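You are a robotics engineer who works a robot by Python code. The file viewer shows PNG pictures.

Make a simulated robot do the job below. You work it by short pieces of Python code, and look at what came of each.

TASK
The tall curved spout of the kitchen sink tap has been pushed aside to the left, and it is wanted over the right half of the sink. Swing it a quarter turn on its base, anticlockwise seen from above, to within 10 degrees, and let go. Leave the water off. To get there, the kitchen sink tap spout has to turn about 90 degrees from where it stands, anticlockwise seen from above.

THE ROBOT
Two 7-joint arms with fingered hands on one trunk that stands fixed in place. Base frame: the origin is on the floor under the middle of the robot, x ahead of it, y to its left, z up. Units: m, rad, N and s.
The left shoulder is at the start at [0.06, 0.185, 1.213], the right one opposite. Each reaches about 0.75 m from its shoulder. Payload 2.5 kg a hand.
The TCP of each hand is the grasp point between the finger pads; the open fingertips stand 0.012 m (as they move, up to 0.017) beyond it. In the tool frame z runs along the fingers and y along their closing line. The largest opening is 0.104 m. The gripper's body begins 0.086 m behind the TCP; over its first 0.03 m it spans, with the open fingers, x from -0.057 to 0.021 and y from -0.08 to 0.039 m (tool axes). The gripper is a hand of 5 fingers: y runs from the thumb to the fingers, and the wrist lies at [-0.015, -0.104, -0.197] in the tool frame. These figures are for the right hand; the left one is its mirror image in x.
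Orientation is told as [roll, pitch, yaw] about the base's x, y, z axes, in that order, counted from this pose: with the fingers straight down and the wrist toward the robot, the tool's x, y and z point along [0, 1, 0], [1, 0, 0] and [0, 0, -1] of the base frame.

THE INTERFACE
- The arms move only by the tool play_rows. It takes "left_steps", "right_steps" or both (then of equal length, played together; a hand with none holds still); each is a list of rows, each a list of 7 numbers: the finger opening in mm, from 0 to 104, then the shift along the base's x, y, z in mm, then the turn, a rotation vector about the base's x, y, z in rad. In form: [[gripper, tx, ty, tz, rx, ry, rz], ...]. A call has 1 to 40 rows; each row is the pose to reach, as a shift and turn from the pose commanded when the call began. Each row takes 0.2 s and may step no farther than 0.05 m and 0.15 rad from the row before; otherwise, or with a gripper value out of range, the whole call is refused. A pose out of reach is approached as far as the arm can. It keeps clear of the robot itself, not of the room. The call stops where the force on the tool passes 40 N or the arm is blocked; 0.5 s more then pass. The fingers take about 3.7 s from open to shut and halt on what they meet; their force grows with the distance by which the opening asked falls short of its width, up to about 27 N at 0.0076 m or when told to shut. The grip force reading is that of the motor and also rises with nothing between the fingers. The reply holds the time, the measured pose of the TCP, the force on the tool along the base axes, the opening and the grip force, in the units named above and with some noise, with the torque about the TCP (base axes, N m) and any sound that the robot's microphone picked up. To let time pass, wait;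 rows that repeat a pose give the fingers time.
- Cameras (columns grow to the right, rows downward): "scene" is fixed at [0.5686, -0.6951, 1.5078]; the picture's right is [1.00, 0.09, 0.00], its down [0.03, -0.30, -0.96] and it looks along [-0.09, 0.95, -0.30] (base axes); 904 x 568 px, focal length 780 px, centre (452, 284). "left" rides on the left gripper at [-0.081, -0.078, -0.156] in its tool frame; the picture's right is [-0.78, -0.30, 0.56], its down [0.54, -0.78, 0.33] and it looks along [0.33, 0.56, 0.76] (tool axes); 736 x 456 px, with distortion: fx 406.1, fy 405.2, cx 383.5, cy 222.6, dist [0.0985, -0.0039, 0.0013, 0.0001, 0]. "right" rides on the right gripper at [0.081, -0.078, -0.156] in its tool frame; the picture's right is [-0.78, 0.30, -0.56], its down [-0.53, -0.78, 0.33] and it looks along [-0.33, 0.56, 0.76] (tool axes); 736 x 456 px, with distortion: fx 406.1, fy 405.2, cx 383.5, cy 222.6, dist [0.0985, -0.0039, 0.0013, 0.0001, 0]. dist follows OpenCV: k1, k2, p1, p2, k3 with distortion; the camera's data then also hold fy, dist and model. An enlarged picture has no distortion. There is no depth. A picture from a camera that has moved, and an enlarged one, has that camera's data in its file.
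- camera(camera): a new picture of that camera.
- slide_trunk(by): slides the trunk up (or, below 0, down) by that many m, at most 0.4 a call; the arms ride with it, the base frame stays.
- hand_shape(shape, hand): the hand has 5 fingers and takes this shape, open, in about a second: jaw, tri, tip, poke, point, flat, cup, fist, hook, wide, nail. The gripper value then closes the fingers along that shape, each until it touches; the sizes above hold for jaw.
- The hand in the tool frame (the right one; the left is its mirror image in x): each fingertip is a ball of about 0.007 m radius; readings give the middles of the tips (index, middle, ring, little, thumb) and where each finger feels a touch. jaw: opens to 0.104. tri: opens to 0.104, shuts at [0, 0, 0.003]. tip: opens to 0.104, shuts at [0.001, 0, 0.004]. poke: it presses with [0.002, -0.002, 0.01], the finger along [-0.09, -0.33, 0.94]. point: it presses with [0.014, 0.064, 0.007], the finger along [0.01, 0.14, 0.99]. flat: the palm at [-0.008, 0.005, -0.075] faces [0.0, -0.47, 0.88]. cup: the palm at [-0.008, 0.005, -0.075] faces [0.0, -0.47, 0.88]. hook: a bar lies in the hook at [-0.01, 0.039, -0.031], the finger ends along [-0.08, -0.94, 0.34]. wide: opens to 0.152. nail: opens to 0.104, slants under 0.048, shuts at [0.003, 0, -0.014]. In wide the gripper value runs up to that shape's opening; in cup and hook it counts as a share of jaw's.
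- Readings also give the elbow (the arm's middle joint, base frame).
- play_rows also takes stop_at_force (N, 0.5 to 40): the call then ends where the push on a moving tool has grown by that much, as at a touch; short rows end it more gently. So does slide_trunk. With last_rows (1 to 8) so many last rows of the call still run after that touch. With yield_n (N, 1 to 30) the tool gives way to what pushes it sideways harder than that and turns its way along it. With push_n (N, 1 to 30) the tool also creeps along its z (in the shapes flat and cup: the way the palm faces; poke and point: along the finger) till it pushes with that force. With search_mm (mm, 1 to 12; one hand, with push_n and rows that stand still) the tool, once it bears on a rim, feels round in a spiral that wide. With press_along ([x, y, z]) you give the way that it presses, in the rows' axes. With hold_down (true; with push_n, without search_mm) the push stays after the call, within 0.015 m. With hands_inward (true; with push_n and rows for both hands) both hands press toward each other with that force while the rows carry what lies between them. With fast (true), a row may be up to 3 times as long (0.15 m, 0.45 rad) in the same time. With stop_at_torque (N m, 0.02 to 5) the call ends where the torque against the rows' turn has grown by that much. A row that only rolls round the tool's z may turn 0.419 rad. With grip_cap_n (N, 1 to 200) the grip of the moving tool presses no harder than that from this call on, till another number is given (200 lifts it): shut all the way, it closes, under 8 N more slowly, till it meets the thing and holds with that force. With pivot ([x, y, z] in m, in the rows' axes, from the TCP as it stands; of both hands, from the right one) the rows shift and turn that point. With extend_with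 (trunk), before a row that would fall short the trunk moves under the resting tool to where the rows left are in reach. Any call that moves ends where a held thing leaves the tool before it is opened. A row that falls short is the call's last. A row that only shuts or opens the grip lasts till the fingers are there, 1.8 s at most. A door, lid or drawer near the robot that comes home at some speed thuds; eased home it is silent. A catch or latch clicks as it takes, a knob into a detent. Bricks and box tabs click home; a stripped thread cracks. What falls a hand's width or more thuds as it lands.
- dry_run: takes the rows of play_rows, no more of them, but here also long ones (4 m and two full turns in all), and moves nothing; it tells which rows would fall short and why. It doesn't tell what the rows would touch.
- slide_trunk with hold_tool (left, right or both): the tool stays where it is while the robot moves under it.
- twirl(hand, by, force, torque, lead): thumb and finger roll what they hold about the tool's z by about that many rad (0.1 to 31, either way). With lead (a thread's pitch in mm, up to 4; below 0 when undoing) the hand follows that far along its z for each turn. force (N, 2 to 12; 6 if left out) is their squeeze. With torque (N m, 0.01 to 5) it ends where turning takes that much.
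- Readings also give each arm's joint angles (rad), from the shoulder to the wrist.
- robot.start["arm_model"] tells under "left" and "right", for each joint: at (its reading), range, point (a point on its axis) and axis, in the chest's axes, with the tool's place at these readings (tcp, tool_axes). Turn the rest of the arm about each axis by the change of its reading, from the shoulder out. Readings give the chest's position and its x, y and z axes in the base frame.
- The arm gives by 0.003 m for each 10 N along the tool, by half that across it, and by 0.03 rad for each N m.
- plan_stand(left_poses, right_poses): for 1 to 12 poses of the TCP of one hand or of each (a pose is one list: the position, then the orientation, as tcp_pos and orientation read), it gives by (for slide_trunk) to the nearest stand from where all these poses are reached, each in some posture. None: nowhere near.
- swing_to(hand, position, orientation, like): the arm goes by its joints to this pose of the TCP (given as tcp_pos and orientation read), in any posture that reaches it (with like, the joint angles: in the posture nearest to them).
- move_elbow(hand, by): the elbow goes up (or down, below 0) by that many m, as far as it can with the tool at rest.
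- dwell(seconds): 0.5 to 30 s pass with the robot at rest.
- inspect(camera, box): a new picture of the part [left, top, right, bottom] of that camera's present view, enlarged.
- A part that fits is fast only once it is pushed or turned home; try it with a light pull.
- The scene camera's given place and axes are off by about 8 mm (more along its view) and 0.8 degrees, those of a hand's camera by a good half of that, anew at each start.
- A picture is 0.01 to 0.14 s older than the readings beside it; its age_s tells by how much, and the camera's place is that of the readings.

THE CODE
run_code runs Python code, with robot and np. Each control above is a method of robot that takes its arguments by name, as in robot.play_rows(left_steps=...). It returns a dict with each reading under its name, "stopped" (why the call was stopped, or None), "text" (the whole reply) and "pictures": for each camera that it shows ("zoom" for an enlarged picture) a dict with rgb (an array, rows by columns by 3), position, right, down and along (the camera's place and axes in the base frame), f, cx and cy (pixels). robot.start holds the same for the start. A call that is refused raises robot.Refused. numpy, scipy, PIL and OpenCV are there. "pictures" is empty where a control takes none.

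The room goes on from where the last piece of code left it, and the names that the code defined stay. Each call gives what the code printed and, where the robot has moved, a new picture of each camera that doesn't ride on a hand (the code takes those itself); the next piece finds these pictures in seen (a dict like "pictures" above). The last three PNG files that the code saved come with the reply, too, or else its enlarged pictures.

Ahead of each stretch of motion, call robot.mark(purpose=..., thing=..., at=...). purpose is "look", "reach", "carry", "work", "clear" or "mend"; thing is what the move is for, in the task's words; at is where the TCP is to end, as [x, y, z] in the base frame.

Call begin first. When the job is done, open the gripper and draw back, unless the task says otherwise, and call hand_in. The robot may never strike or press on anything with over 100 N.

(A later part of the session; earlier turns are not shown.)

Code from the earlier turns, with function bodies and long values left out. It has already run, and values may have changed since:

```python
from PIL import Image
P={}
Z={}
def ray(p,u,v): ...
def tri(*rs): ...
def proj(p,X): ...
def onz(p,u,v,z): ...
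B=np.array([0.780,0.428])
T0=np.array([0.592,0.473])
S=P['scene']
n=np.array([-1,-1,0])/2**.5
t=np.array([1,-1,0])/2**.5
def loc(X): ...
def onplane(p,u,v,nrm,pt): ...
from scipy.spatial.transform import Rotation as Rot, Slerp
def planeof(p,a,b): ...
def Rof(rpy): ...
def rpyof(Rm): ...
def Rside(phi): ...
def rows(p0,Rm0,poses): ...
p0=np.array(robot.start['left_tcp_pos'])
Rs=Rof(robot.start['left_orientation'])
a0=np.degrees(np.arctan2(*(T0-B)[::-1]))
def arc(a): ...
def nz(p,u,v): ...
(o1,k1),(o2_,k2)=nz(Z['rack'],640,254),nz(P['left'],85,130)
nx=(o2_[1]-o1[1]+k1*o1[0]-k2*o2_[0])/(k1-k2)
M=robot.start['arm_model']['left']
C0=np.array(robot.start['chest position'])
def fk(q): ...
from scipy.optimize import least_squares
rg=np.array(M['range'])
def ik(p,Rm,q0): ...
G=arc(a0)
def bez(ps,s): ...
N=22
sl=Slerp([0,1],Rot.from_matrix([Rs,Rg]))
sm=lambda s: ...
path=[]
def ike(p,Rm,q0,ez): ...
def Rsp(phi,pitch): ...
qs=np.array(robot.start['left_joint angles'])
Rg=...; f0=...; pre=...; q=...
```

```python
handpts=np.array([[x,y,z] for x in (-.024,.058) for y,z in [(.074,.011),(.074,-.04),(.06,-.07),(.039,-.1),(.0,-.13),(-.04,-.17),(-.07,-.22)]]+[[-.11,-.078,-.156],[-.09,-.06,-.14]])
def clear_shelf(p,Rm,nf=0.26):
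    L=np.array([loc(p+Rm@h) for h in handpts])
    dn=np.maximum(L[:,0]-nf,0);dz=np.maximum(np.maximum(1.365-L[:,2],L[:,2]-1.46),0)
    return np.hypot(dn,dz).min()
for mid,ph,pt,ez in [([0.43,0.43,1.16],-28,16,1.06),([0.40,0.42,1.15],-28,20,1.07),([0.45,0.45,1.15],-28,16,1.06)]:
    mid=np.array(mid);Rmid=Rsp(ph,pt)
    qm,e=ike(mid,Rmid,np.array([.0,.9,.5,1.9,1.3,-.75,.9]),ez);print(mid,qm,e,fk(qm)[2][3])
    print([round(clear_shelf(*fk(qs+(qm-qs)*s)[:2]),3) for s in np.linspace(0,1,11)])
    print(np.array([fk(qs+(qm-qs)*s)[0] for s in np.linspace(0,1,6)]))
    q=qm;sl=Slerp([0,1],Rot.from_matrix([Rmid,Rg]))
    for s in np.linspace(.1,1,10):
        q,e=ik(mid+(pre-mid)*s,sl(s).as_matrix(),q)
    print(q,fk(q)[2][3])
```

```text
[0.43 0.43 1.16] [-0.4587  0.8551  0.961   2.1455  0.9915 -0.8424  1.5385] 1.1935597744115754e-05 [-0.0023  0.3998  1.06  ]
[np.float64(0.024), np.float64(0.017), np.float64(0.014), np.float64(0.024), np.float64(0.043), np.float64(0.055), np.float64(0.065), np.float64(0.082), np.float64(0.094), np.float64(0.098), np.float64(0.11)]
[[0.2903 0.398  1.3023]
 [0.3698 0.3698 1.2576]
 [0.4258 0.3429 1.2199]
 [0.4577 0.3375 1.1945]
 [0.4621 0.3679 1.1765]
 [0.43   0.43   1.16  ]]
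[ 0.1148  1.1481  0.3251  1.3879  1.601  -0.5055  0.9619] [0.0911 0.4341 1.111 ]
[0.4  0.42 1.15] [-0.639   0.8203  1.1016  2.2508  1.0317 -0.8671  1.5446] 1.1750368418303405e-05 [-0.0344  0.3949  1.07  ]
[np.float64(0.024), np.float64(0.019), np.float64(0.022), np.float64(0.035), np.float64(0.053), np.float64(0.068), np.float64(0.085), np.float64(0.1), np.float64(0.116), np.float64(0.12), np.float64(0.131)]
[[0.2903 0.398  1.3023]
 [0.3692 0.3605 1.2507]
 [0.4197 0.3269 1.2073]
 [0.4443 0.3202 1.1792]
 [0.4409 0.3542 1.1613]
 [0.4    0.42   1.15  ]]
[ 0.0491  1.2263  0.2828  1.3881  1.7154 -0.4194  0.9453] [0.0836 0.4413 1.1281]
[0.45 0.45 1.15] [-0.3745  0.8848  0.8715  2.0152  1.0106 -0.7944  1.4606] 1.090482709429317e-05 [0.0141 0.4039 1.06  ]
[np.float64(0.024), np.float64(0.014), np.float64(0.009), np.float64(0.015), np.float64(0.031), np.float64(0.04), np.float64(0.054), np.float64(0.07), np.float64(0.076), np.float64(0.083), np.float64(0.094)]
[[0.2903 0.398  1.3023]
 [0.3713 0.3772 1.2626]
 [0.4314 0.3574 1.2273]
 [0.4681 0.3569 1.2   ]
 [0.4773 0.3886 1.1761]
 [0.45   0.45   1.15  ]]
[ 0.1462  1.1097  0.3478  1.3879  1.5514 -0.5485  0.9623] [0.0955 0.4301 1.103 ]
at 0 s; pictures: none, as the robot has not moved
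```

```python
r=robot.inspect(camera='left',box=[0,0,240,300]); Z['lr']=r['pictures']['zoom']; Image.fromarray(Z['lr']['rgb']).save('a.png')
for nf in [0.15,0.2,0.22,0.24,0.26,0.28,0.3]:
    pt=np.array([*B,0])+n*nf
    s_=[loc(onplane(Z['rack'],u_,v_,n,pt)) for u_,v_ in [(445,215),(484,220),(525,224),(568,229),(615,234),(664,240),(718,246),(774,252),(834,258)]]
    l_=[loc(onplane(P['left'],u_,v_,n,pt)) for u_,v_ in [(53,162),(103,70)]]
    print(nf,np.round([x[1] for x in s_],3),np.diff([x[1] for x in s_]).mean().round(4),s_[4][2].round(3),'|',np.round(l_,3).tolist(),round(l_[1][1]-l_[0][1],4))
for mid,ph,pt,ez in [([0.38,0.37,1.12],-25,22,1.02),([0.38,0.39,1.12],-25,25,1.04),([0.40,0.38,1.13],-20,20,1.02)]:
    mid=np.array(mid);Rmid=Rsp(ph,pt)
    qm,e=ike(mid,Rmid,np.array([.0,.9,.5,1.9,1.3,-.75,.9]),ez);print(mid,qm,e,fk(qm)[2][3])
    print(np.round([clear_shelf(*fk(qs+(qm-qs)*s)[:2]) for s in np.linspace(0,1,11)],3))
    q=qm;sl=Slerp([0,1],Rot.from_matrix([Rmid,Rg]))
    for s in np.linspace(.1,1,10):
        q,e=ik(mid+(pre-mid)*s,sl(s).as_matrix(),q)
    print(q,fk(q)[2][3])
```

```text
0.15 [-0.531 -0.482 -0.433 -0.385 -0.335 -0.286 -0.235 -0.185 -0.135] 0.0495 1.382 | [[0.15, -0.313, 1.381], [0.15, -0.247, 1.381]] 0.0662
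0.2 [-0.457 -0.411 -0.365 -0.32  -0.273 -0.227 -0.179 -0.133 -0.086] 0.0463 1.39 | [[0.2, -0.314, 1.392], [0.2, -0.258, 1.392]] 0.0561
0.22 [-0.427 -0.383 -0.338 -0.294 -0.248 -0.204 -0.157 -0.112 -0.066] 0.0451 1.393 | [[0.22, -0.315, 1.397], [0.22, -0.263, 1.397]] 0.052
0.24 [-0.398 -0.354 -0.311 -0.268 -0.224 -0.18  -0.135 -0.091 -0.047] 0.0438 1.396 | [[0.24, -0.315, 1.402], [0.24, -0.267, 1.401]] 0.048
0.26 [-0.368 -0.326 -0.284 -0.242 -0.199 -0.157 -0.113 -0.07  -0.027] 0.0426 1.4 | [[0.26, -0.316, 1.406], [0.26, -0.272, 1.406]] 0.0439
0.28 [-0.338 -0.297 -0.257 -0.216 -0.174 -0.133 -0.091 -0.049 -0.007] 0.0414 1.403 | [[0.28, -0.316, 1.411], [0.28, -0.276, 1.411]] 0.0399
0.3 [-0.309 -0.269 -0.229 -0.19  -0.15  -0.11  -0.068 -0.028  0.012] 0.0401 1.406 | [[0.3, -0.317, 1.416], [0.3, -0.281, 1.415]] 0.0358
[0.38 0.37 1.12] [-0.5119  0.5939  0.9581  2.5069  0.774  -1.0559  1.6016] 1.3175232204985737e-05 [-0.0346  0.3499  1.02  ]
[0.024 0.02  0.036 0.057 0.077 0.096 0.128 0.144 0.161 0.176 0.188]
[ 0.1973  1.0469  0.3875  1.3879  1.4759 -0.6193  0.9551] [0.1036 0.4228 1.0907]
[0.38 0.39 1.12] [-0.5756  0.68    1.0273  2.4402  0.8445 -1.045   1.5915] 1.2359837083037594e-05 [-0.0393  0.3684  1.04  ]
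[0.024 0.02  0.035 0.051 0.07  0.088 0.117 0.134 0.151 0.161 0.172]
[ 0.1506  1.1042  0.3512  1.388   1.5445 -0.5545  0.9623] [0.0961 0.4295 1.1019]
[0.4  0.38 1.13] [-0.4201  0.6536  0.8463  2.4887  0.5888 -1.1029  1.7608] 1.5882959281112422e-05 [-0.0111  0.3614  1.02  ]
[0.024 0.017 0.033 0.052 0.073 0.095 0.118 0.135 0.152 0.161 0.173]
[ 0.1802  1.0679  0.3739  1.388   1.5004 -0.5955  0.9586] [0.1008 0.4254 1.0947]
at 0 s; pictures: a.png
```

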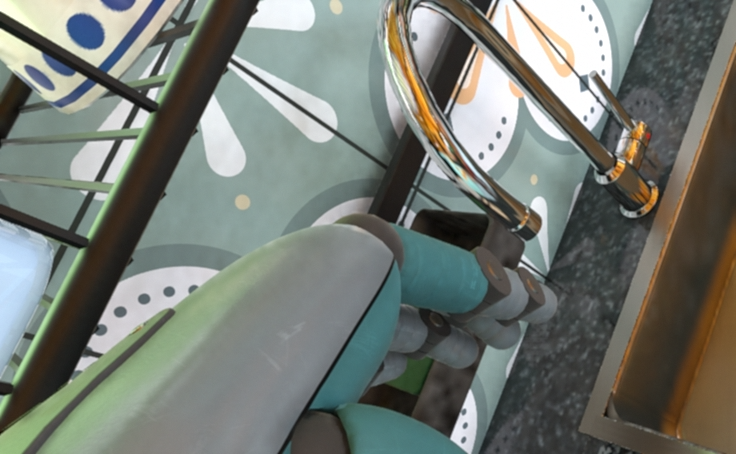

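```python
def clear_shelf(p,Rm,nf=0.275):
    L=np.array([loc(p+Rm@h) for h in handpts])
    dn=np.maximum(L[:,0]-nf,0);dz=np.maximum(np.maximum(1.38-L[:,2],L[:,2]-1.46),0)
    return np.hypot(dn,dz).min()
f0,f1,pit=-34,2,8
Rg=Rsp(f0,pit)
look=G-0.085*Rg[:,2]-0.022*Rg[:,1];look[2]=1.168
Rl=Rsp(f0+2,pit+2)
sl=Slerp([0,1],Rot.from_matrix([Rs,Rl]))
low=np.array([0.335,0.385,1.185]);N=7
path=[]
for i in range(1,N+1):
    s=sm(i/N)
    path.append((104-(104-66)*i/N,bez([p0,[0.295,0.385,1.23],low],s),sl(s*0.33).as_matrix()))
q=qs
for g,p,Rm in path:
    q,e=ik(p,Rm,q);print(p,np.round(q,2),round(clear_shelf(p,Rm),3))
ql,e=ike(look,Rl,np.array([.3,.9,.5,1.4,1.3,-.75,.9]),1.06);print(look,ql,e)
for s in np.linspace(0,1,9):
    p,Rm,pts=fk(q+(ql-q)*s);print(p,round(clear_shelf(p,Rm),3),pts[3])
print(robot.dry_run(left_steps=rows(p0,Rs,path))['text'])
print(np.round(rows(p0,Rs,path),3))
```

```text
[0.2938 0.397  1.2929] [ 0.71  2.1  -0.03  1.68  2.11 -1.54  0.11] 0.019
[0.2956 0.3936 1.2736] [ 0.85  2.07 -0.18  1.77  2.09 -1.48  0.18] 0.024
[0.3006 0.3899 1.249 ] [ 1.02  2.1  -0.41  1.87  2.1  -1.35  0.24] 0.044
[0.3095 0.3871 1.2244] [ 1.13  2.14 -0.61  1.96  2.1  -1.19  0.3 ] 0.065
[0.3207 0.3855 1.2038] [ 1.18  2.17 -0.77  2.01  2.09 -1.04  0.34] 0.085
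[0.3307 0.385  1.1901] [ 1.21  2.17 -0.87  2.05  2.08 -0.93  0.37] 0.095
[0.335 0.385 1.185] [ 1.21  2.17 -0.9   2.05  2.08 -0.89  0.39] 0.097
[0.5099 0.5018 1.168 ] [ 0.1261  0.9106  0.6258  1.5475  1.2604 -0.8024  1.027 ] 3.992568442944615e-06
[0.335 0.385 1.185] 0.097 [-0.0673  0.4164  1.2735]
[0.3803 0.3696 1.2071] 0.071 [-0.0251  0.4345  1.2757]
[0.422  0.3498 1.2275] 0.048 [0.0159 0.4469 1.2664]
[0.4576 0.3337 1.2456] 0.03 [0.0525 0.4538 1.2464]
[0.4866 0.3296 1.2596] 0.02 [0.0819 0.4551 1.2172]
[0.509  0.344  1.2649] 0.024 [0.1021 0.4508 1.1811]
[0.5237 0.3795 1.2554] 0.029 [0.1116 0.4411 1.1408]
[0.5264 0.4343 1.2244] 0.024 [0.1095 0.426  1.0994]
[0.5099 0.5018 1.168 ] 0.077 [0.0961 0.4057 1.06  ]
every row is in reach
left fingertips at the last pose, as now bent (base frame): [[0.39, 0.397, 1.195], [0.387, 0.411, 1.187], [0.384, 0.428, 1.184], [0.372, 0.447, 1.194], [0.279, 0.366, 1.174]]
[[  98.571    0.284   -1.443   -7.743   -0.023   -0.013    0.015]
 [  93.143    2.108   -4.786  -26.987   -0.083   -0.046    0.055]
 [  87.714    7.145   -8.472  -51.609   -0.164   -0.091    0.109]
 [  82.286   15.977  -11.324  -76.212   -0.253   -0.141    0.168]
 [  76.857   27.153  -12.873  -96.751   -0.334   -0.186    0.222]
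 [  71.429   37.187  -13.359 -110.536   -0.394   -0.219    0.261]
 [  66.      41.5    -13.4   -115.6     -0.417   -0.232    0.277]]
at 0 s; pictures: scene
```

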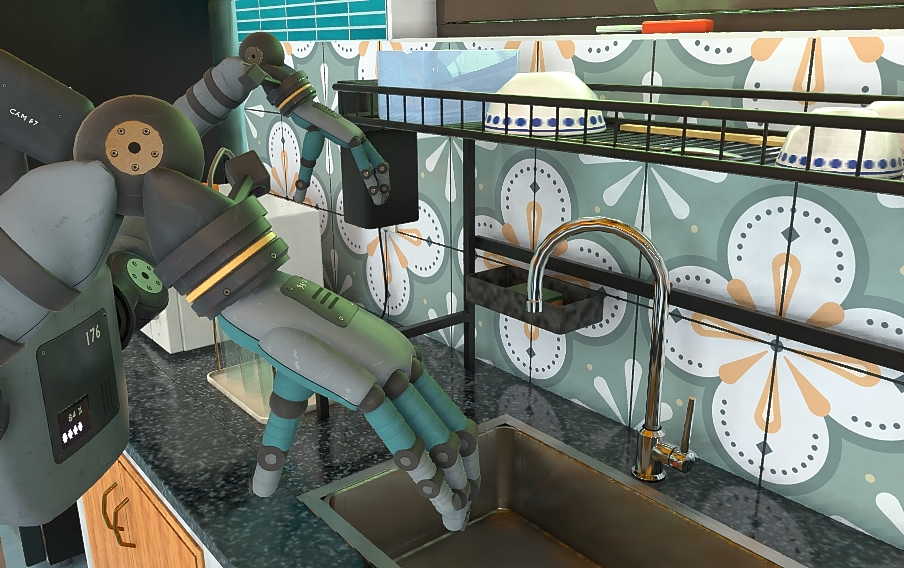

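```python
N=18
def mkpath(p0,Rs):
    sl=Slerp([0,1],Rot.from_matrix([Rs,Rl]));path=[]
    for i in range(1,N+1):
        s=sm(i/N)
        path.append((104-(104-62)*min(1,i/(N*.8)),bez([p0,[0.295,0.39,1.18],[0.42,0.45,1.168],look],s),sl(s).as_matrix()))
    return path
path=mkpath(p0,Rs)
for ez in [1.29,1.27,1.25,1.23]:
    q=qs
    for z_ in np.linspace(1.338,ez,8): q,e=ike(p0,Rs,q,z_)
    print('ez',ez,np.round(q,2),round(e,3),fk(q)[2][3])
    for i,(g,p,Rm) in enumerate(path):
        q,e=ik(p,Rm,q)
        if i%6==5: print('   ',p,np.round(q,2),round(e,3),fk(q)[2][3])
    for i,(p,Rm) in enumerate([(look+(G-look)*s,Rg) for s in np.linspace(.125,1,8)]+[(arc(a0+92*s),Rsp(f0+(f1-f0)*s,pit)) for s in np.linspace(0,1,41)[1:]]):
        q,e=ik(p,Rm,q)
        if i%8==7: print('      ',np.round(q,2),round(e,3),np.round(fk(q)[2][3],3))
print(np.round([clear_shelf(p,Rm) for g,p,Rm in path],3),clear_shelf(p0,Rs))
```

```text
ez 1.29 [ 0.43  1.82  0.54  1.64  1.85 -1.86  0.21] 0.0 [0.0437 0.4442 1.29  ]
    [0.3168 0.4043 1.227 ] [ 0.34  1.23  0.91  1.89  1.49 -2.    0.48] 0.0 [0.0963 0.4452 1.1467]
    [0.4357 0.4612 1.1721] [ 0.35  0.75  0.91  1.75  1.11 -1.53  0.64] 0.0 [0.137  0.38   1.0413]
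    [0.5099 0.5018 1.168 ] [ 0.52  0.58  0.83  1.55  0.94 -1.21  0.78] 0.0 [0.1795 0.3464 1.0311]
       [ 0.71  0.52  0.64  1.31  0.87 -1.03  0.71] 0.0 [0.222 0.329 1.051]
       [ 0.61  0.28  0.6   1.69  0.52 -1.02  1.  ] 0.0 [0.22  0.272 1.012]
       [ 0.62  0.03  0.49  1.84  0.1  -0.98  1.16] 0.0 [0.231 0.202 1.004]
       [ 0.7  -0.22  0.42  1.75 -0.36 -0.83  1.32] 0.0 [0.245 0.133 1.022]
       [ 0.86 -0.39  0.47  1.45 -0.92 -0.64  1.67] 0.0 [0.264 0.09  1.062]
       [ 1.1  -0.29  0.38  0.87 -1.49 -0.73  2.41] 0.0 [0.3   0.114 1.111]
ez 1.27 [-0.11  1.73  1.21  1.64  1.73 -2.01  0.24] 0.003 [0.0737 0.449  1.2722]
    [0.3168 0.4043 1.227 ] [-0.11  1.31  1.22  1.89  1.6  -1.84  0.49] 0.0 [0.0615 0.4508 1.1603]
    [0.4357 0.4612 1.1721] [-0.    0.93  0.91  1.75  1.34 -1.23  0.75] 0.0 [0.072  0.4117 1.065 ]
    [0.5099 0.5018 1.168 ] [ 0.23  0.82  0.67  1.55  1.18 -0.91  0.97] 0.0 [0.1153 0.3916 1.0466]
       [ 0.55  0.76  0.36  1.31  1.12 -0.78  0.91] 0.0 [0.176 0.376 1.06 ]
       [ 0.45  0.55  0.38  1.69  0.59 -0.86  1.33] 0.0 [0.176 0.333 1.018]
       [ 0.51  0.29  0.27  1.84  0.11 -0.95  1.52] 0.0 [0.203 0.268 0.999]
       [ 0.62  0.05  0.16  1.75 -0.35 -0.93  1.68] 0.0 [0.233 0.201 1.005]
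       [ 0.78 -0.12  0.11  1.45 -0.8  -0.86  1.96] 0.0 [0.263 0.154 1.037]
       [ 1.06 -0.15  0.04  0.87 -1.2  -0.88  2.46] 0.0 [0.303 0.146 1.101]
ez 1.25 [-0.13  1.71  1.24  1.65  1.73 -2.01  0.24] 0.025 [0.0739 0.4497 1.269 ]
    [0.3168 0.4043 1.227 ] [-0.13  1.31  1.23  1.89  1.6  -1.84  0.49] 0.0 [0.06  0.451 1.161]
    [0.4357 0.4612 1.1721] [-0.03  0.94  0.91  1.75  1.36 -1.21  0.76] 0.0 [0.0686 0.4133 1.0672]
    [0.5099 0.5018 1.168 ] [ 0.21  0.84  0.66  1.55  1.2  -0.89  0.98] 0.0 [0.1114 0.3944 1.0488]
       [ 0.54  0.78  0.34  1.31  1.13 -0.77  0.92] 0.0 [0.173 0.379 1.061]
       [ 0.44  0.57  0.36  1.69  0.59 -0.84  1.35] 0.0 [0.174 0.337 1.019]
       [ 0.51  0.31  0.26  1.84  0.11 -0.95  1.55] 0.0 [0.202 0.272 0.999]
       [ 0.62  0.06  0.15  1.75 -0.35 -0.94  1.7 ] 0.0 [0.232 0.205 1.005]
       [ 0.78 -0.11  0.09  1.45 -0.8  -0.88  1.97] 0.0 [0.263 0.158 1.036]
       [ 1.06 -0.14  0.02  0.87 -1.18 -0.89  2.47] 0.0 [0.304 0.148 1.101]
ez 1.23 [-0.15  1.7   1.27  1.66  1.72 -2.01  0.25] 0.047 [0.0741 0.4504 1.2658]
    [0.3168 0.4043 1.227 ] [-0.13  1.31  1.23  1.89  1.6  -1.84  0.49] 0.0 [0.06  0.451 1.161]
    [0.4357 0.4612 1.1721] [-0.03  0.94  0.91  1.75  1.36 -1.21  0.76] 0.0 [0.0685 0.4133 1.0673]
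    [0.5099 0.5018 1.168 ] [ 0.21  0.84  0.66  1.55  1.2  -0.89  0.99] 0.0 [0.1113 0.3944 1.0489]
       [ 0.54  0.78  0.34  1.31  1.13 -0.77  0.93] 0.0 [0.173 0.379 1.061]
       [ 0.44  0.57  0.36  1.69  0.59 -0.84  1.35] 0.0 [0.173 0.337 1.019]
       [ 0.51  0.31  0.26  1.84  0.11 -0.95  1.55] 0.0 [0.201 0.272 0.999]
       [ 0.62  0.06  0.14  1.75 -0.35 -0.94  1.7 ] 0.0 [0.232 0.205 1.005]
       [ 0.78 -0.11  0.09  1.45 -0.8  -0.88  1.97] 0.0 [0.263 0.158 1.036]
       [ 1.06 -0.14  0.02  0.87 -1.18 -0.89  2.47] 0.0 [0.304 0.148 1.101]
[0.014 0.02  0.02  0.032 0.046 0.06  0.067 0.072 0.078 0.079 0.077 0.065
 0.06  0.062 0.068 0.073 0.076 0.077] 0.011513042022918049
at 0 s; pictures: none, as the robot has not moved
```

```python
robot.mark(purpose="reach",thing="kitchen sink tap spout",at=G.tolist())
r=robot.move_elbow(hand='left',by=-0.04);print(r['text'])
qn=np.array(r['left_joint angles'])
def mkpath(p0,Rs,ex):
    sl=Slerp([0,1],Rot.from_matrix([Rs,Rl]));path=[]
    for i in range(1,N+1):
        s=sm(i/N)
        path.append((104-(104-62)*min(1,i/(N*.7)),bez([p0,[0.29,0.385,1.18],[0.42,0.45,1.168],look],s),sl(s**ex).as_matrix()))
    return path
N=20
for ex in [1.0,1.15,1.3]:
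    path=mkpath(p0,Rs,ex);q=qn
    for i,(g,p,Rm) in enumerate(path):
        q,e=ik(p,Rm,q)
        if i%5==4: print('   ',p,np.round(q,2),round(e,3),fk(q)[2][3])
    print(ex,np.round([clear_shelf(p,Rm) for g,p,Rm in path],3))
    rw=np.array(rows(p0,Rs,path));print(np.linalg.norm(np.diff(rw[:,4:],axis=0),axis=1).max())
    print(robot.dry_run(left_steps=rw.tolist())['text'])
```

```text
t: 0.9
left_tcp_pos: [0.2935, 0.3998, 1.3009]
left_orientation: [-0.002, 0.002, 0.001]
left_wrist_force: [-0.4, -0.7, -0.2]
left_moment: [-0.02, -0.01, 0.01]
left_width: 0.1035
left_grasp_force: 0.1
left_shape: jaw
left_fingertips: [[-0.0068, 0.058, 0.0032], [0.0116, 0.059, 0.0034], [0.028, 0.06, -0.0004], [0.0432, 0.0574, -0.0193], [-0.0004, -0.0593, 0.0014]]
left_joint angles: [0.581, 1.894, 0.326, 1.648, 1.92, -1.787, 0.182]
left_elbow: [0.0262, 0.4424, 1.3011]
right_tcp_pos: [0.4744, -0.289, 1.2577]
right_orientation: [-0.001, 0.001, -0.002]
right_wrist_force: [0.0, -0.3, 0.4]
right_moment: [0.02, -0.02, -0.01]
right_width: 0.1036
right_grasp_force: 0.1
right_shape: jaw
right_fingertips: [[0.0057, 0.0577, 0.0028], [-0.0114, 0.0592, 0.0042], [-0.0274, 0.059, -0.0006], [-0.0431, 0.0567, -0.0189], [0.0, -0.0588, 0.0028]]
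right_joint angles: [2.115, 1.025, -1.389, 1.517, 1.513, -1.663, 0.483]
right_elbow: [0.192, -0.4076, 1.2961]
trunk travel left (down, up): [-0.768, 0.082]
chest position: [0.0032, 0.0011, 1.2131]
chest axes: [[1.0, 0.0, -0.0027], [0.0, 1.0, -0.0007], [0.0027, 0.0007, 1.0]]
    [0.301  0.3975 1.2517] [ 0.36  1.42  0.83  1.84  1.61 -2.01  0.43] 0.001 [0.0822 0.4543 1.1925]
    [0.3667 0.4257 1.1891] [ 0.27  0.94  0.99  1.9   1.29 -1.81  0.56] 0.0 [0.1102 0.4129 1.0752]
    [0.4655 0.4769 1.1692] [ 0.4   0.69  0.87  1.68  1.05 -1.39  0.7 ] 0.0 [0.1497 0.368  1.0344]
    [0.5099 0.5018 1.168 ] [ 0.51  0.59  0.83  1.55  0.95 -1.2   0.79] 0.0 [0.1772 0.348  1.031 ]
1.0 [0.014 0.021 0.021 0.027 0.042 0.053 0.065 0.07  0.074 0.08  0.081 0.08
 0.07  0.062 0.061 0.065 0.07  0.073 0.076 0.077]
0.12498243772144581
every row is in reach
left fingertips at the last pose, as now bent (base frame): [[0.542, 0.549, 1.174], [0.541, 0.551, 1.157], [0.536, 0.555, 1.141], [0.516, 0.564, 1.13], [0.479, 0.45, 1.169]]
    [0.301  0.3975 1.2517] [ 1.21  1.87 -0.4   1.83  1.91 -1.59  0.31] 0.0 [-0.002   0.4453  1.2556]
    [0.3667 0.4257 1.1891] [ 1.42  2.04 -1.09  1.87  2.03 -0.9   0.43] 0.0 [-0.044   0.4339  1.2381]
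    [0.4655 0.4769 1.1692] [ 1.46  1.85 -1.46  1.66  2.23 -0.32  0.57] 0.0 [0.0051 0.4502 1.2209]
    [0.5099 0.5018 1.168 ] [ 1.63  1.72 -1.71  1.55  2.48 -0.09  0.54] 0.0 [0.0405 0.4553 1.209 ]
1.15 [0.014 0.021 0.021 0.026 0.039 0.048 0.06  0.068 0.071 0.074 0.073 0.073
 0.068 0.06  0.059 0.063 0.069 0.073 0.076 0.077]
0.13093138084285308
every row is in reach
left fingertips at the last pose, as now bent (base frame): [[0.542, 0.549, 1.174], [0.541, 0.551, 1.157], [0.536, 0.555, 1.141], [0.516, 0.564, 1.13], [0.479, 0.45, 1.169]]
    [0.301  0.3975 1.2517] [ 0.48  1.47  0.66  1.82  1.63 -2.01  0.36] 0.001 [0.0811 0.4551 1.2068]
    [0.3667 0.4257 1.1891] [ 0.31  1.02  0.9   1.85  1.3  -1.85  0.47] 0.0 [0.1118 0.423  1.0943]
    [0.4655 0.4769 1.1692] [ 0.41  0.72  0.85  1.65  1.07 -1.42  0.65] 0.0 [0.1499 0.3753 1.0423]
    [0.5099 0.5018 1.168 ] [ 0.51  0.59  0.83  1.55  0.95 -1.2   0.79] 0.0 [0.178  0.3474 1.031 ]
1.3 [0.014 0.021 0.021 0.025 0.037 0.045 0.055 0.061 0.063 0.069 0.068 0.066
 0.067 0.058 0.057 0.062 0.068 0.072 0.075 0.077]
0.13734930939418866
every row is in reach
left fingertips at the last pose, as now bent (base frame): [[0.542, 0.549, 1.174], [0.541, 0.551, 1.157], [0.536, 0.555, 1.141], [0.516, 0.564, 1.13], [0.479, 0.45, 1.169]]
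at 1 s; pictures: scene
```

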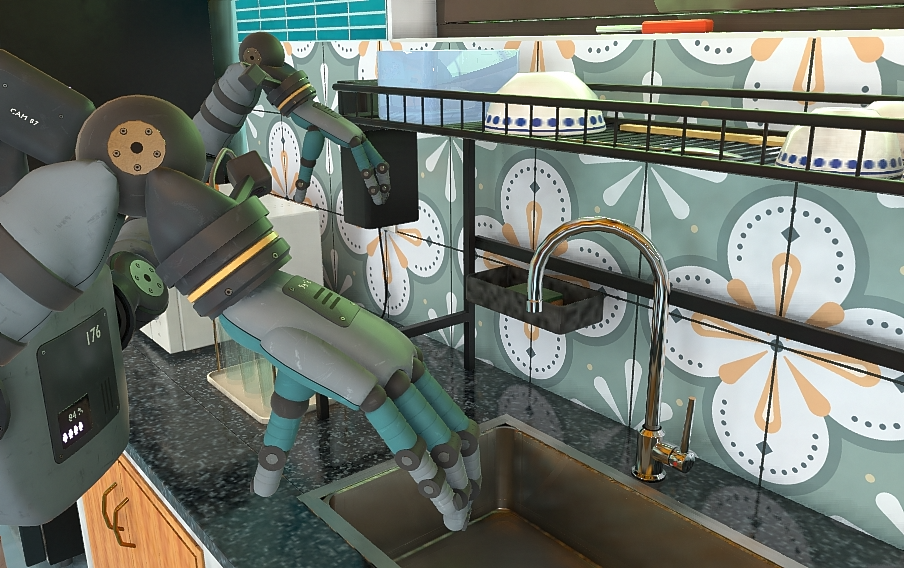

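```python
def jac(q):
    a,b,_=fk(q);J=np.zeros((6,7))
    for i in range(7):
        d=q.copy();d[i]+=1e-5;a2,b2,_=fk(d);J[:,i]=np.r_[a2-a,Rot.from_matrix(b2@b.T).as_rotvec()]/1e-5
    return J
def dik(p,Rm,q):
    for k in range(14):
        a,b,_=fk(q);e=np.r_[p-a,Rot.from_matrix(Rm@b.T).as_rotvec()];J=jac(q)
        q=np.clip(q+J.T@np.linalg.solve(J@J.T+1e-5*np.eye(6),e)*(0.3 if k<10 else 1),rg[:,0],rg[:,1])
    return q,np.linalg.norm(e)
f0,f1=-36,4
Rg=Rsp(f0,pit)
look=G-0.085*Rg[:,2]-0.026*Rg[:,1];look[2]=1.168
Rl=Rsp(-28,pit+2)
N=18
for ex in [1.0,1.2]:
    path=mkpath(p0,Rs,ex);q=qn
    sl2=Slerp([0,1],Rot.from_matrix([Rl,Rg]))
    full=path+[(62,look+(G-look)*s,sl2(s).as_matrix()) for s in np.linspace(.25,1,4)]+[(20,arc(a0+93*s),Rsp(f0+(f1-f0)*s,pit)) for s in np.linspace(0,1,19)[1:]]
    for i,(g,p,Rm) in enumerate(full):
        q,e=dik(p,Rm,q)
        if i%3==0: print(i,np.round(q,2),round(e,3),'el',fk(q)[2][3].round(3),'wr',loc(fk(q)[2][5]).round(3))
    print(robot.dry_run(left_steps=rows(p0,Rs,full))['text'])
    rw=np.array(rows(p0,Rs,path));print(np.linalg.norm(np.diff(rw[:,4:],axis=0),axis=1).max())
for tt in [-0.45,-0.5]:
    print(loc(onplane(Z['rack'],440,488,t,np.array([*B,0])+t*tt)),loc(onplane(Z['rack'],352,140,t,np.array([*B,0])+t*tt)))
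```

```text
0 [ 0.58  1.88  0.32  1.66  1.91 -1.78  0.2 ] 0.0 el [0.027 0.441 1.297] wr [ 0.428 -0.409  1.494]
3 [ 0.75  1.41  0.49  1.82  1.58 -2.01  0.42] 0.082 el [0.096 0.453 1.201] wr [ 0.428 -0.43   1.443]
6 [ 0.36  1.09  0.95  1.95  1.38 -2.    0.52] 0.0 el [0.11  0.432 1.114] wr [ 0.411 -0.452  1.361]
9 [ 0.33  0.81  0.97  1.91  1.15 -1.76  0.59] 0.0 el [0.128 0.393 1.053] wr [ 0.373 -0.454  1.282]
12 [ 0.42  0.64  0.91  1.77  0.97 -1.47  0.7 ] 0.0 el [0.156 0.359 1.028] wr [ 0.331 -0.433  1.224]
15 [ 0.51  0.53  0.86  1.66  0.85 -1.27  0.8 ] 0.0 el [0.182 0.336 1.024] wr [ 0.303 -0.408  1.193]
18 [ 0.58  0.51  0.81  1.55  0.83 -1.19  0.79] 0.0 el [0.198 0.33  1.03 ] wr [ 0.282 -0.387  1.184]
21 [ 0.75  0.51  0.68  1.26  0.88 -1.08  0.64] 0.0 el [0.229 0.328 1.056] wr [ 0.235 -0.343  1.175]
24 [ 0.64  0.31  0.64  1.63  0.6  -1.05  0.9 ] 0.0 el [0.224 0.279 1.019] wr [ 0.295 -0.294  1.175]
27 [ 0.62  0.09  0.55  1.81  0.26 -1.02  1.07] 0.0 el [0.23  0.221 1.006] wr [ 0.343 -0.232  1.175]
30 [ 0.66 -0.13  0.47  1.82 -0.13 -0.91  1.19] 0.0 el [0.24  0.159 1.013] wr [ 0.376 -0.162  1.175]
33 [ 0.76 -0.34  0.46  1.66 -0.56 -0.73  1.38] 0.0 el [0.252 0.104 1.04 ] wr [ 0.393 -0.088  1.175]
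36 [ 0.91 -0.4   0.48  1.34 -1.12 -0.62  1.85] 0.012 el [0.271 0.088 1.073] wr [ 0.39  -0.015  1.174]
39 [ 1.14 -0.29  0.39  0.78 -1.58 -0.77  2.52] 0.0 el [0.305 0.116 1.121] wr [0.377 0.059 1.174]
every row is in reach
left fingertips at the last pose, as now bent (base frame): [[0.743, 0.296, 1.169], [0.741, 0.297, 1.152], [0.735, 0.297, 1.135], [0.714, 0.293, 1.123], [0.75, 0.179, 1.163]]
0.14173157591196392
0 [ 0.58  1.88  0.32  1.65  1.91 -1.78  0.19] 0.0 el [0.027 0.44  1.298] wr [ 0.428 -0.408  1.494]
3 [ 0.82  1.46  0.37  1.81  1.61 -2.01  0.37] 0.053 el [0.089 0.454 1.211] wr [ 0.427 -0.421  1.448]
6 [ 0.39  1.15  0.87  1.92  1.4  -2.01  0.46] 0.005 el [0.109 0.438 1.128] wr [ 0.406 -0.442  1.373]
9 [ 0.35  0.87  0.93  1.87  1.17 -1.78  0.54] 0.0 el [0.128 0.402 1.065] wr [ 0.366 -0.45   1.294]
12 [ 0.42  0.67  0.89  1.75  0.99 -1.48  0.67] 0.0 el [0.155 0.365 1.035] wr [ 0.326 -0.434  1.231]
15 [ 0.51  0.54  0.86  1.65  0.85 -1.27  0.79] 0.0 el [0.182 0.337 1.025] wr [ 0.302 -0.409  1.195]
18 [ 0.58  0.51  0.81  1.55  0.83 -1.18  0.79] 0.0 el [0.198 0.33  1.03 ] wr [ 0.282 -0.387  1.184]
21 [ 0.75  0.51  0.68  1.26  0.88 -1.08  0.64] 0.0 el [0.229 0.328 1.056] wr [ 0.235 -0.343  1.175]
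24 [ 0.64  0.31  0.64  1.63  0.61 -1.05  0.9 ] 0.0 el [0.224 0.279 1.019] wr [ 0.295 -0.294  1.175]
27 [ 0.62  0.09  0.55  1.81  0.26 -1.02  1.07] 0.0 el [0.23  0.221 1.006] wr [ 0.343 -0.232  1.175]
30 [ 0.66 -0.13  0.47  1.82 -0.13 -0.91  1.2 ] 0.0 el [0.24  0.159 1.013] wr [ 0.376 -0.162  1.175]
33 [ 0.76 -0.34  0.46  1.66 -0.56 -0.73  1.38] 0.0 el [0.251 0.105 1.039] wr [ 0.393 -0.088  1.175]
36 [ 0.91 -0.4   0.48  1.34 -1.12 -0.62  1.85] 0.012 el [0.271 0.088 1.073] wr [ 0.39  -0.015  1.174]
39 [ 1.14 -0.29  0.39  0.78 -1.58 -0.77  2.52] 0.0 el [0.305 0.116 1.121] wr [0.377 0.059 1.174]
every row is in reach
left fingertips at the last pose, as now bent (base frame): [[0.743, 0.296, 1.169], [0.741, 0.297, 1.152], [0.735, 0.297, 1.135], [0.714, 0.293, 1.123], [0.75, 0.179, 1.163]]
0.150888772838511
[ 0.2157 -0.45    1.2019] [ 0.275  -0.45    1.4411]
[ 0.1824 -0.5     1.1879] [ 0.2445 -0.5     1.4381]
at 1 s; pictures: scene
```

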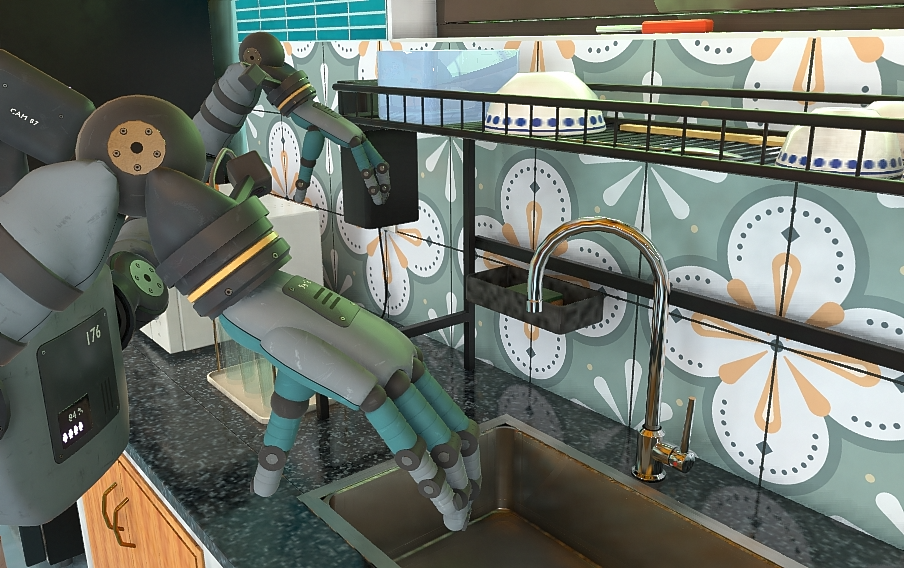

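```python
def brief(r):
    print('stopped',r['stopped'])
    for k in ['t','left_tcp_pos','left_orientation','left_wrist_force','left_moment','left_width','left_grasp_force','left_fingertips','left_joint angles','left_elbow','chest position']: print(k,r[k])
    for l in r['text'].split('\n'):
        if 'touch' in l or 'sound' in l: print(l)
path=mkpath(p0,Rs,1.0)
robot.mark(purpose="reach",thing="kitchen sink tap spout",at=G.tolist())
r=robot.play_rows(left_steps=rows(p0,Rs,path));brief(r)
cur=(look.copy(),Rl.copy())
P['l1']=robot.camera(camera='left')['pictures']['left'];Image.fromarray(P['l1']['rgb']).save('a.png')
print(proj(P['l1'],np.array([[*T0,1.103],[*T0,1.12],[*B,.849],[*B,.93],[0.8257,0.3801,1.0077]])))
```

```text
stopped None
t 5.4
left_tcp_pos [0.508, 0.5023, 1.1686]
left_orientation [-1.395, 0.001, 1.085]
left_wrist_force [0.4, -0.1, -0.1]
left_moment [0.0, -0.03, -0.01]
left_width 0.063
left_grasp_force 0.0
left_fingertips [[-0.0059, 0.0384, 0.0041], [0.0106, 0.0382, 0.0036], [0.0269, 0.038, 0.0001], [0.0418, 0.0401, -0.0122], [-0.0004, -0.0389, 0.0027]]
left_joint angles [0.688, 1.799, -0.972, 1.642, 2.037, 0.148, 1.169]
left_elbow [0.0381, 0.4525, 1.254]
chest position [0.0021, 0.0014, 1.2141]
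[[403.7672 341.6255]
 [421.0005 330.2476]
 [353.096  398.4727]
 [393.6464 372.785 ]
 [474.3039 362.9017]]
at 5 s; pictures: scene, a.png
```

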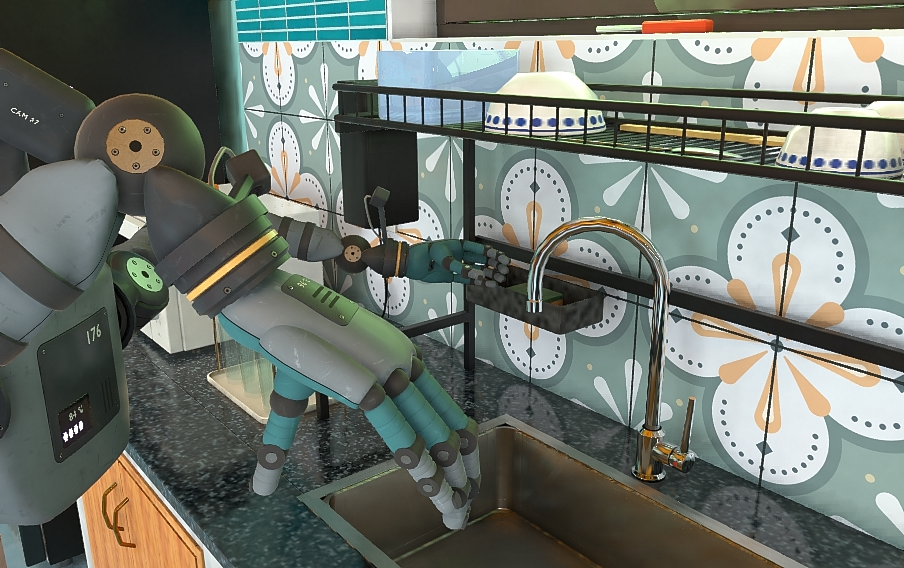

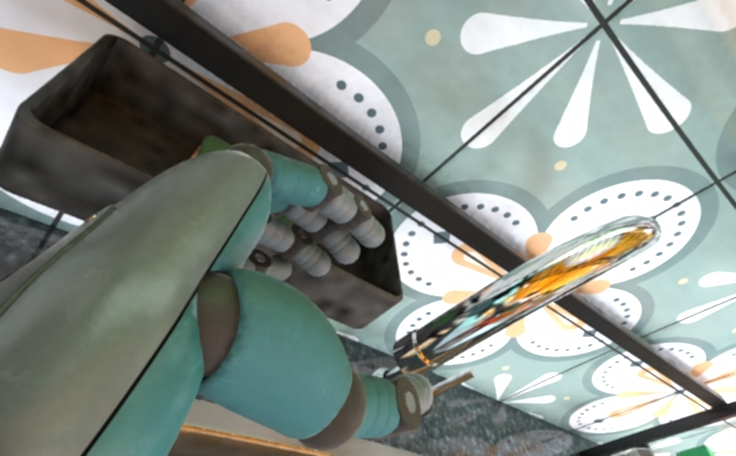

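```python
r1=r
for nme,c,b,fn in [('l1t','left',[350,290,530,410],'a.png'),('s1h','scene',[420,215,620,340],'b.png'),('s1r','scene',[220,390,510,560],'c.png')]:
    p=robot.inspect(camera=c,box=b)['pictures']['zoom'];Z[nme]=p;Image.fromarray(p['rgb']).save(fn)
Rm=Rof(r1['left_orientation']);tips=np.array(r1['left_tcp_pos'])+np.array(r1['left_fingertips'])@Rm.T
print(proj(Z['s1h'],tips));print(proj(P['l1'],tips))
Rr=Rof(r1['right_orientation']);tipsr=np.array(r1['right_tcp_pos'])+np.array(r1['right_fingertips'])@Rr.T
print(proj(Z['s1r'],tipsr))
print(proj(S,fk(np.array(r1['left_joint angles']))[2][5]))
print(Rm-Rl)
```

```text
[[350.4035 189.4131]
 [341.2368 231.2725]
 [325.2601 269.57  ]
 [293.0407 294.6196]
 [231.9953 252.2875]]
[[377.7078 228.4525]
 [353.2203 245.0092]
 [326.3292 259.2401]
 [288.9641 264.2819]
 [420.3109 383.7593]]
[[719.1581 302.6814]
 [718.4609 358.7357]
 [708.8868 384.8844]
 [686.3878 343.0448]
 [121.5598 287.7895]]
[[342.7386 249.3751]]
[[-0.0018 -0.0026  0.0011]
 [-0.0007  0.0014  0.0025]
 [ 0.0002 -0.001  -0.0012]]
at 5 s; pictures: a.png, b.png, c.png
```

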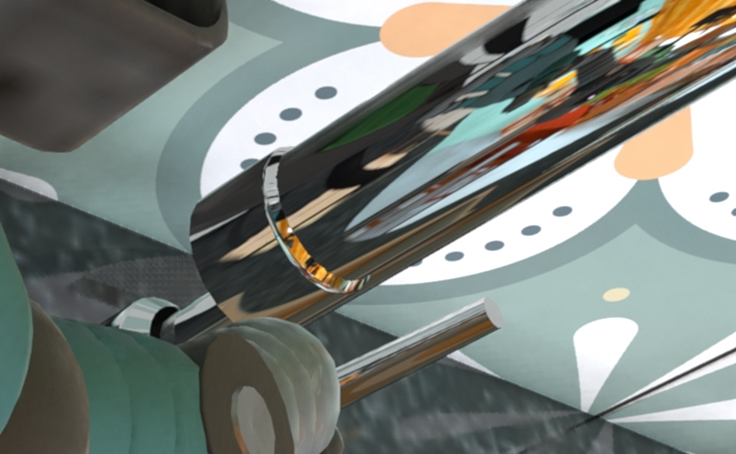

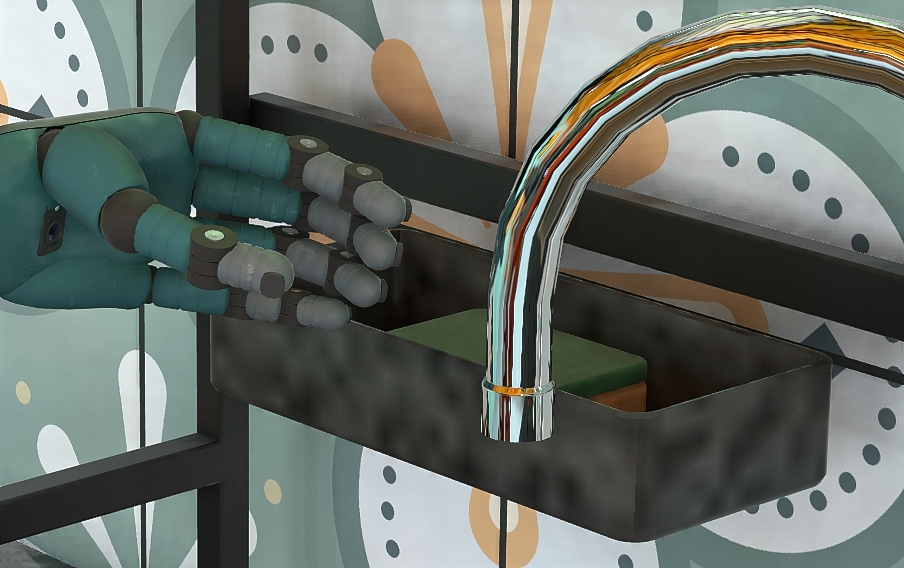

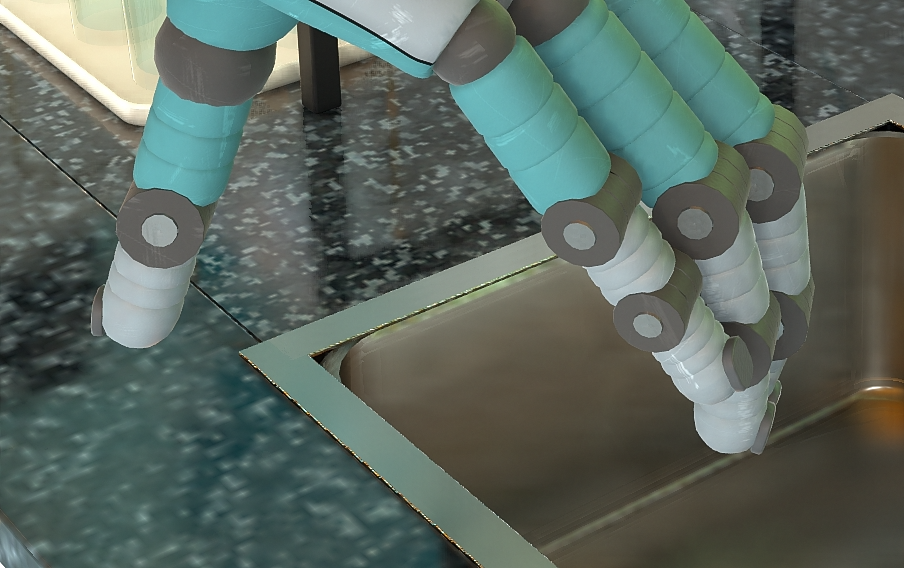

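```python
def corr(p,x):
    A=np.stack([p['right'],p['down'],p['along']],1)
    A2=A@Rot.from_rotvec(x[3:]).as_matrix()
    q=dict(p);q['position']=np.array(p['position'])+A@x[:3];q['right'],q['down'],q['along']=A2.T
    return q
known=[('s',Z['s1h'],tips[i],uv,3) for i,uv in enumerate([(388,210),(380,252),(364,290),(332,315),(271,273)])]
known+=[('s',Z['s1r'],tipsr[i],uv,7) for i,uv in [(4,(136,315)),(3,(703,372)),(2,(727,420))]]
known+=[('l',P['l1'],tips[i],uv,3) for i,uv in [(0,(372,235)),(1,(347,251)),(2,(319,265))]]
obs={'ring':[('s',Z['tip'],(331,358),3),('l',Z['zl'],(346,368),3),('l',Z['l1t'],(324,216),5)],
'lever':[('s',Z['zs'],(603,381),1.5),('l',Z['zl'],(471,129),2),('l',Z['l1t'],(493,313),3)],
'base':[('s',Z['zs'],(522,518),2),('l',Z['zl'],(548,337),2)],
'neck':[('s',Z['zs'],(528,436),2),('l',Z['zl'],(495,278),2)],
'dot1':[('s',Z['zs'],(606,71),1),('l',P['l1'],(560,165),1),('l',Z['zl'],(43,16),2)],
'dot2':[('s',Z['zs'],(429,36),1),('l',P['l1'],(433,37),1),('l',P['left'],(164,134),1)],
'dot3':[('s',Z['zs'],(414,324),1),('l',Z['zl'],(373,304),2)],
'sbl':[('s',Z['zs'],(262,410),2),('l',P['left'],(388,284),1.5)],
'sfl':[('s',Z['s1r'],(239,353),2),('l',P['left'],(701,398),1.5)]}
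for k,v in obs.items(): print(k,tri(*[ray(p,*uv) for _,p,uv,_ in v]))
def BA(obs,known):
    names=list(obs);X0=np.concatenate([tri(*[ray(p,*uv) for _,p,uv,_ in obs[k]])[0] for k in names])
    def f(x,show=False):
        cs={'s':x[:6],'l':x[6:12]};res=[x[:6]/[.005,.005,.009,.009,.009,.009],x[6:12]/[.003,.003,.005,.006,.006,.006]]
        for c,p,X,uv,sg in known: res.append((proj(corr(p,cs[c]),X)[0]-uv)/sg)
        for i,k in enumerate(names):
            rr=[(proj(corr(p,cs[c]),x[12+3*i:15+3*i])[0]-uv)/sg for c,p,uv,sg in obs[k]];res+=rr
            if show: print(k,x[12+3*i:15+3*i],np.round(rr,1).tolist())
        return np.concatenate(res)
    s=least_squares(f,np.r_[np.zeros(12),X0],loss='soft_l1',x_scale=.01);rr=f(s.x,True);print(s.x[:12]);print(rr[12:12+2*len(known)].round(1))
    return s.x[:6],s.x[6:12],{k:s.x[12+3*i:15+3*i] for i,k in enumerate(names)}
xs,xl,PT=BA(obs,known)
```

```text
ring (array([0.5891, 0.4676, 1.1227]), [0.0026567378181180036, 0.005028439797630601, 0.005648226358064342])
lever (array([0.8227, 0.3768, 1.0066]), [0.0028000388855871244, 0.00460793146941965, 0.0070099287604412155])
base (array([0.7801, 0.4297, 0.8506]), [7.071780945490201e-06, 7.071780945591155e-06])
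neck (array([0.7795, 0.4276, 0.9319]), [0.0009839940007657449, 0.0009839940007659203])
dot1 (array([0.8352, 0.5158, 1.2336]), [0.0027845032126744755, 0.0033775343533251722, 0.005812451805947961])
dot2 (array([0.7   , 0.6616, 1.2324]), [0.004309783428169998, 0.0016993948587364584, 0.004899732452307685])
dot3 (array([0.693 , 0.4712, 1.0308]), [0.020928012697890776, 0.020928012697890436])
sbl (array([0.5463, 0.6221, 0.845 ]), [0.0036494063364929993, 0.003649406336493139])
sfl (array([0.2345, 0.3096, 0.8495]), [0.006025584143897001, 0.006025584143896974])
ring [0.5779 0.4647 1.1309] [[-0.0, -0.0], [-1.2, -0.7], [-0.4, 0.5]]
lever [0.8082 0.375  1.0146] [[-0.4, 0.6], [-0.3, -0.3], [0.1, -0.2]]
base [0.7611 0.4216 0.8627] [[-0.0, 0.0], [-0.0, -0.0]]
neck [0.7613 0.4202 0.942 ] [[0.2, -0.2], [0.2, 0.1]]
dot1 [0.8193 0.5111 1.2361] [[0.1, 0.2], [0.4, -0.0], [-0.1, 0.4]]
dot2 [0.683  0.6487 1.2364] [[0.1, 0.1], [0.3, 0.0], [-0.1, 0.6]]
dot3 [0.6636 0.4297 1.0373] [[0.7, -1.0], [40.1, 1.1]]
sbl [0.5303 0.6039 0.8645] [[-0.6, 0.4], [-0.8, -0.6]]
sfl [0.2283 0.303  0.8648] [[-0.2, 0.0], [-0.2, -0.2]]
[ 0.0037 -0.0029  0.002   0.004  -0.0138  0.0071  0.0011 -0.0029  0.0042
 -0.0048  0.0092 -0.0017]
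[ 0.2 -0.2 -0.1 -0.2 -0.  -0.  -0.   0.1 -0.4  0.3  0.5  0.4 -0.   0.2
 -0.  -0.8 -0.1 -0.9 -0.1 -0.6  0.1 -0.5]
at 5 s; pictures: none, as the robot has not moved
```

```python
obs.pop('dot3')
obs['trayb']=[('s',Z['s1h'],(826,355),5),('l',P['l1'],(388,209),3),('l',Z['zl'],(186,354),4)]
obs['trayf']=[('s',Z['s1h'],(632,413),5),('l',P['l1'],(400,298),3),('l',Z['zl'],(300,364),4)]
_ls=least_squares
def least_squares(f,x0,**k):
    k.pop('loss',None);return _ls(f,x0,**k)
xs,xl,PT=BA(obs,known)
B=(PT['base'][:2]+PT['neck'][:2])/2;T0=PT['ring'][:2].copy();R=np.linalg.norm(T0-B);a0=np.degrees(np.arctan2(*(T0-B)[::-1]));print(B,T0,R,a0)
print(loc(PT['trayf']),loc(PT['trayb']),loc(PT['ring']))
u=np.array([*(T0-B),0])/R;nn=np.cross(u,[0,0,1])
for uv in [(517,434),(518,385),(519,330),(522,280),(530,240),(540,210),(560,170)]:
    X=onplane(corr(Z['s1h'],xs),*uv,nn,np.array([*B,0])); print(uv,X,(X-np.array([*B,0]))@u)
zg=1.167
G=arc(a0)
for f0,f1 in [(-36,4),(-36,10),(-36,16)]:
    Rg=Rsp(f0,pit);sl2=Slerp([0,1],Rot.from_matrix([Rl,Rg]))
    full=[(62,look+(G-look)*s,sl2(s).as_matrix()) for s in np.linspace(.125,1,8)]+[(20,arc(a0+94*s),Rsp(f0+(f1-f0)*s,pit)) for s in np.linspace(0,1,31)[1:]]
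    print(f0,f1,robot.dry_run(left_steps=rows(*cur,full))['text'])
q=np.array(r1['left_joint angles'])
for i,(g,p,Rm) in enumerate(full):
    q,e=dik(p,Rm,q)
    if i%3==1: print(i,np.round(q,2),round(e,3),'el',fk(q)[2][3].round(3),'wr',loc(fk(q)[2][5]).round(3))
print(loc(look),[loc(x).round(3) for x in tips])
```

```text
ring [0.578  0.4647 1.131 ] [[0.0, -0.1], [-0.9, -0.7], [-0.5, 0.6]]
lever [0.8083 0.3753 1.0149] [[-0.4, 0.4], [0.1, -0.3], [0.1, -0.4]]
base [0.7616 0.422  0.8628] [[0.1, -0.1], [0.1, 0.1]]
neck [0.7617 0.4207 0.9421] [[0.3, -0.4], [0.3, 0.2]]
dot1 [0.8194 0.5116 1.2363] [[0.2, -0.1], [0.4, -0.2], [0.3, 0.5]]
dot2 [0.6831 0.6491 1.2364] [[0.2, 0.0], [0.3, -0.1], [0.2, 0.5]]
sbl [0.5305 0.604  0.8643] [[-0.6, 0.4], [-0.7, -0.6]]
sfl [0.2287 0.3026 0.8648] [[-0.1, 0.0], [-0.1, -0.1]]
trayb [0.691  0.5676 1.1107] [[-0.1, 0.5], [0.6, 0.6], [-0.9, 0.4]]
trayf [0.6186 0.4969 1.1112] [[0.3, -0.1], [0.7, 0.1], [0.2, 0.9]]
[ 0.0035 -0.003   0.0021  0.0038 -0.0136  0.0065  0.0013 -0.003   0.004
 -0.0047  0.0082 -0.0035]
[ 0.2 -0.2 -0.1 -0.2 -0.  -0.1 -0.  -0.  -0.4  0.2  0.5  0.3  0.1  0.3
  0.  -0.7 -0.1 -0.8 -0.1 -0.6  0.  -0.5]
[0.7617 0.4213] [0.578  0.4647] 0.18874981975239546 166.7208564522093
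[ 0.0477 -0.1546  1.1112] [-0.0535 -0.1534  1.1107] [ 0.0992 -0.1606  1.131 ]
(517, 434) [0.5777 0.4647 1.1132] 0.18897492933331622
(518, 385) [0.5777 0.4647 1.131 ] 0.18900010270517342
(519, 330) [0.5776 0.4648 1.1508] 0.18907076551012286
(522, 280) [0.5783 0.4646 1.1686] 0.18840920444821754
(530, 240) [0.5807 0.464  1.183 ] 0.185950666649527
(540, 210) [0.5838 0.4633 1.1937] 0.18274528959688027
(560, 170) [0.5901 0.4618 1.2082] 0.17623053014869253
-36 4 every row is in reach
left fingertips at the last pose, as now bent (base frame): [[0.732, 0.273, 1.173], [0.729, 0.273, 1.157], [0.723, 0.272, 1.141], [0.709, 0.274, 1.128], [0.735, 0.196, 1.168]]
-36 10 every row is in reach
left fingertips at the last pose, as now bent (base frame): [[0.728, 0.273, 1.173], [0.725, 0.273, 1.157], [0.719, 0.272, 1.141], [0.705, 0.272, 1.128], [0.739, 0.197, 1.168]]
-36 16 every row is in reach
left fingertips at the last pose, as now bent (base frame): [[0.724, 0.273, 1.173], [0.721, 0.272, 1.157], [0.715, 0.27, 1.141], [0.701, 0.269, 1.128], [0.743, 0.198, 1.168]]
1 [ 0.7   1.7  -0.91  1.57  2.01  0.08  1.14] 0.0 el [0.057 0.455 1.236] wr [ 0.268 -0.38   1.186]
4 [ 1.33  1.57 -1.45  1.48  2.56 -0.02  0.5 ] 0.0 el [0.079 0.455 1.211] wr [ 0.251 -0.36   1.183]
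7 [ 1.23  1.47 -1.32  1.37  2.81 -0.08  0.22] 0.0 el [0.106 0.452 1.202] wr [ 0.233 -0.339  1.18 ]
10 [ 2.03  1.5  -2.19  1.62  2.86  0.23  0.14] 0.12 el [0.098 0.453 1.219] wr [ 0.274 -0.308  1.179]
13 [ 2.35  1.42 -2.57  1.79  2.86  0.52  0.19] 0.154 el [0.108 0.451 1.237] wr [ 0.311 -0.271  1.18 ]
16 [ 2.32  1.29 -2.57  1.91  2.86  0.81  0.27] 0.22 el [0.135 0.441 1.26 ] wr [ 0.344 -0.229  1.184]
19 [ 2.2   1.13 -2.49  1.96  2.86  1.07  0.32] 0.309 el [0.172 0.424 1.275] wr [ 0.373 -0.187  1.176]
22 [ 1.76  1.08 -1.94  1.94  2.86  1.3   0.12] 0.356 el [0.203 0.414 1.233] wr [ 0.396 -0.14   1.176]
25 [ 1.16  0.87 -1.16  1.8   2.86  1.44 -0.25] 0.197 el [0.235 0.381 1.146] wr [ 0.4   -0.09   1.179]
28 [ 1.05  0.62 -0.93  1.61  2.86  1.49 -0.41] 0.0 el [0.265 0.328 1.109] wr [ 0.401 -0.04   1.18 ]
31 [ 1.13  0.44 -0.97  1.37  2.79  1.52 -0.38] 0.0 el [0.292 0.286 1.117] wr [0.399 0.01  1.18 ]
34 [ 1.23  0.25 -0.99  1.04  2.73  1.5  -0.32] 0.0 el [0.314 0.237 1.134] wr [0.391 0.059 1.18 ]
37 [ 1.4  -0.03 -1.01  0.41  2.69  1.32 -0.17] 0.0 el [0.327 0.159 1.177] wr [0.377 0.106 1.18 ]
[ 0.1223 -0.2356  1.168 ] [array([ 0.084, -0.243,  1.174]), array([ 0.085, -0.246,  1.157]), array([ 0.087, -0.252,  1.142]), array([ 0.09 , -0.267,  1.13 ]), array([ 0.158, -0.223,  1.169])]
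at 5 s; pictures: scene
```

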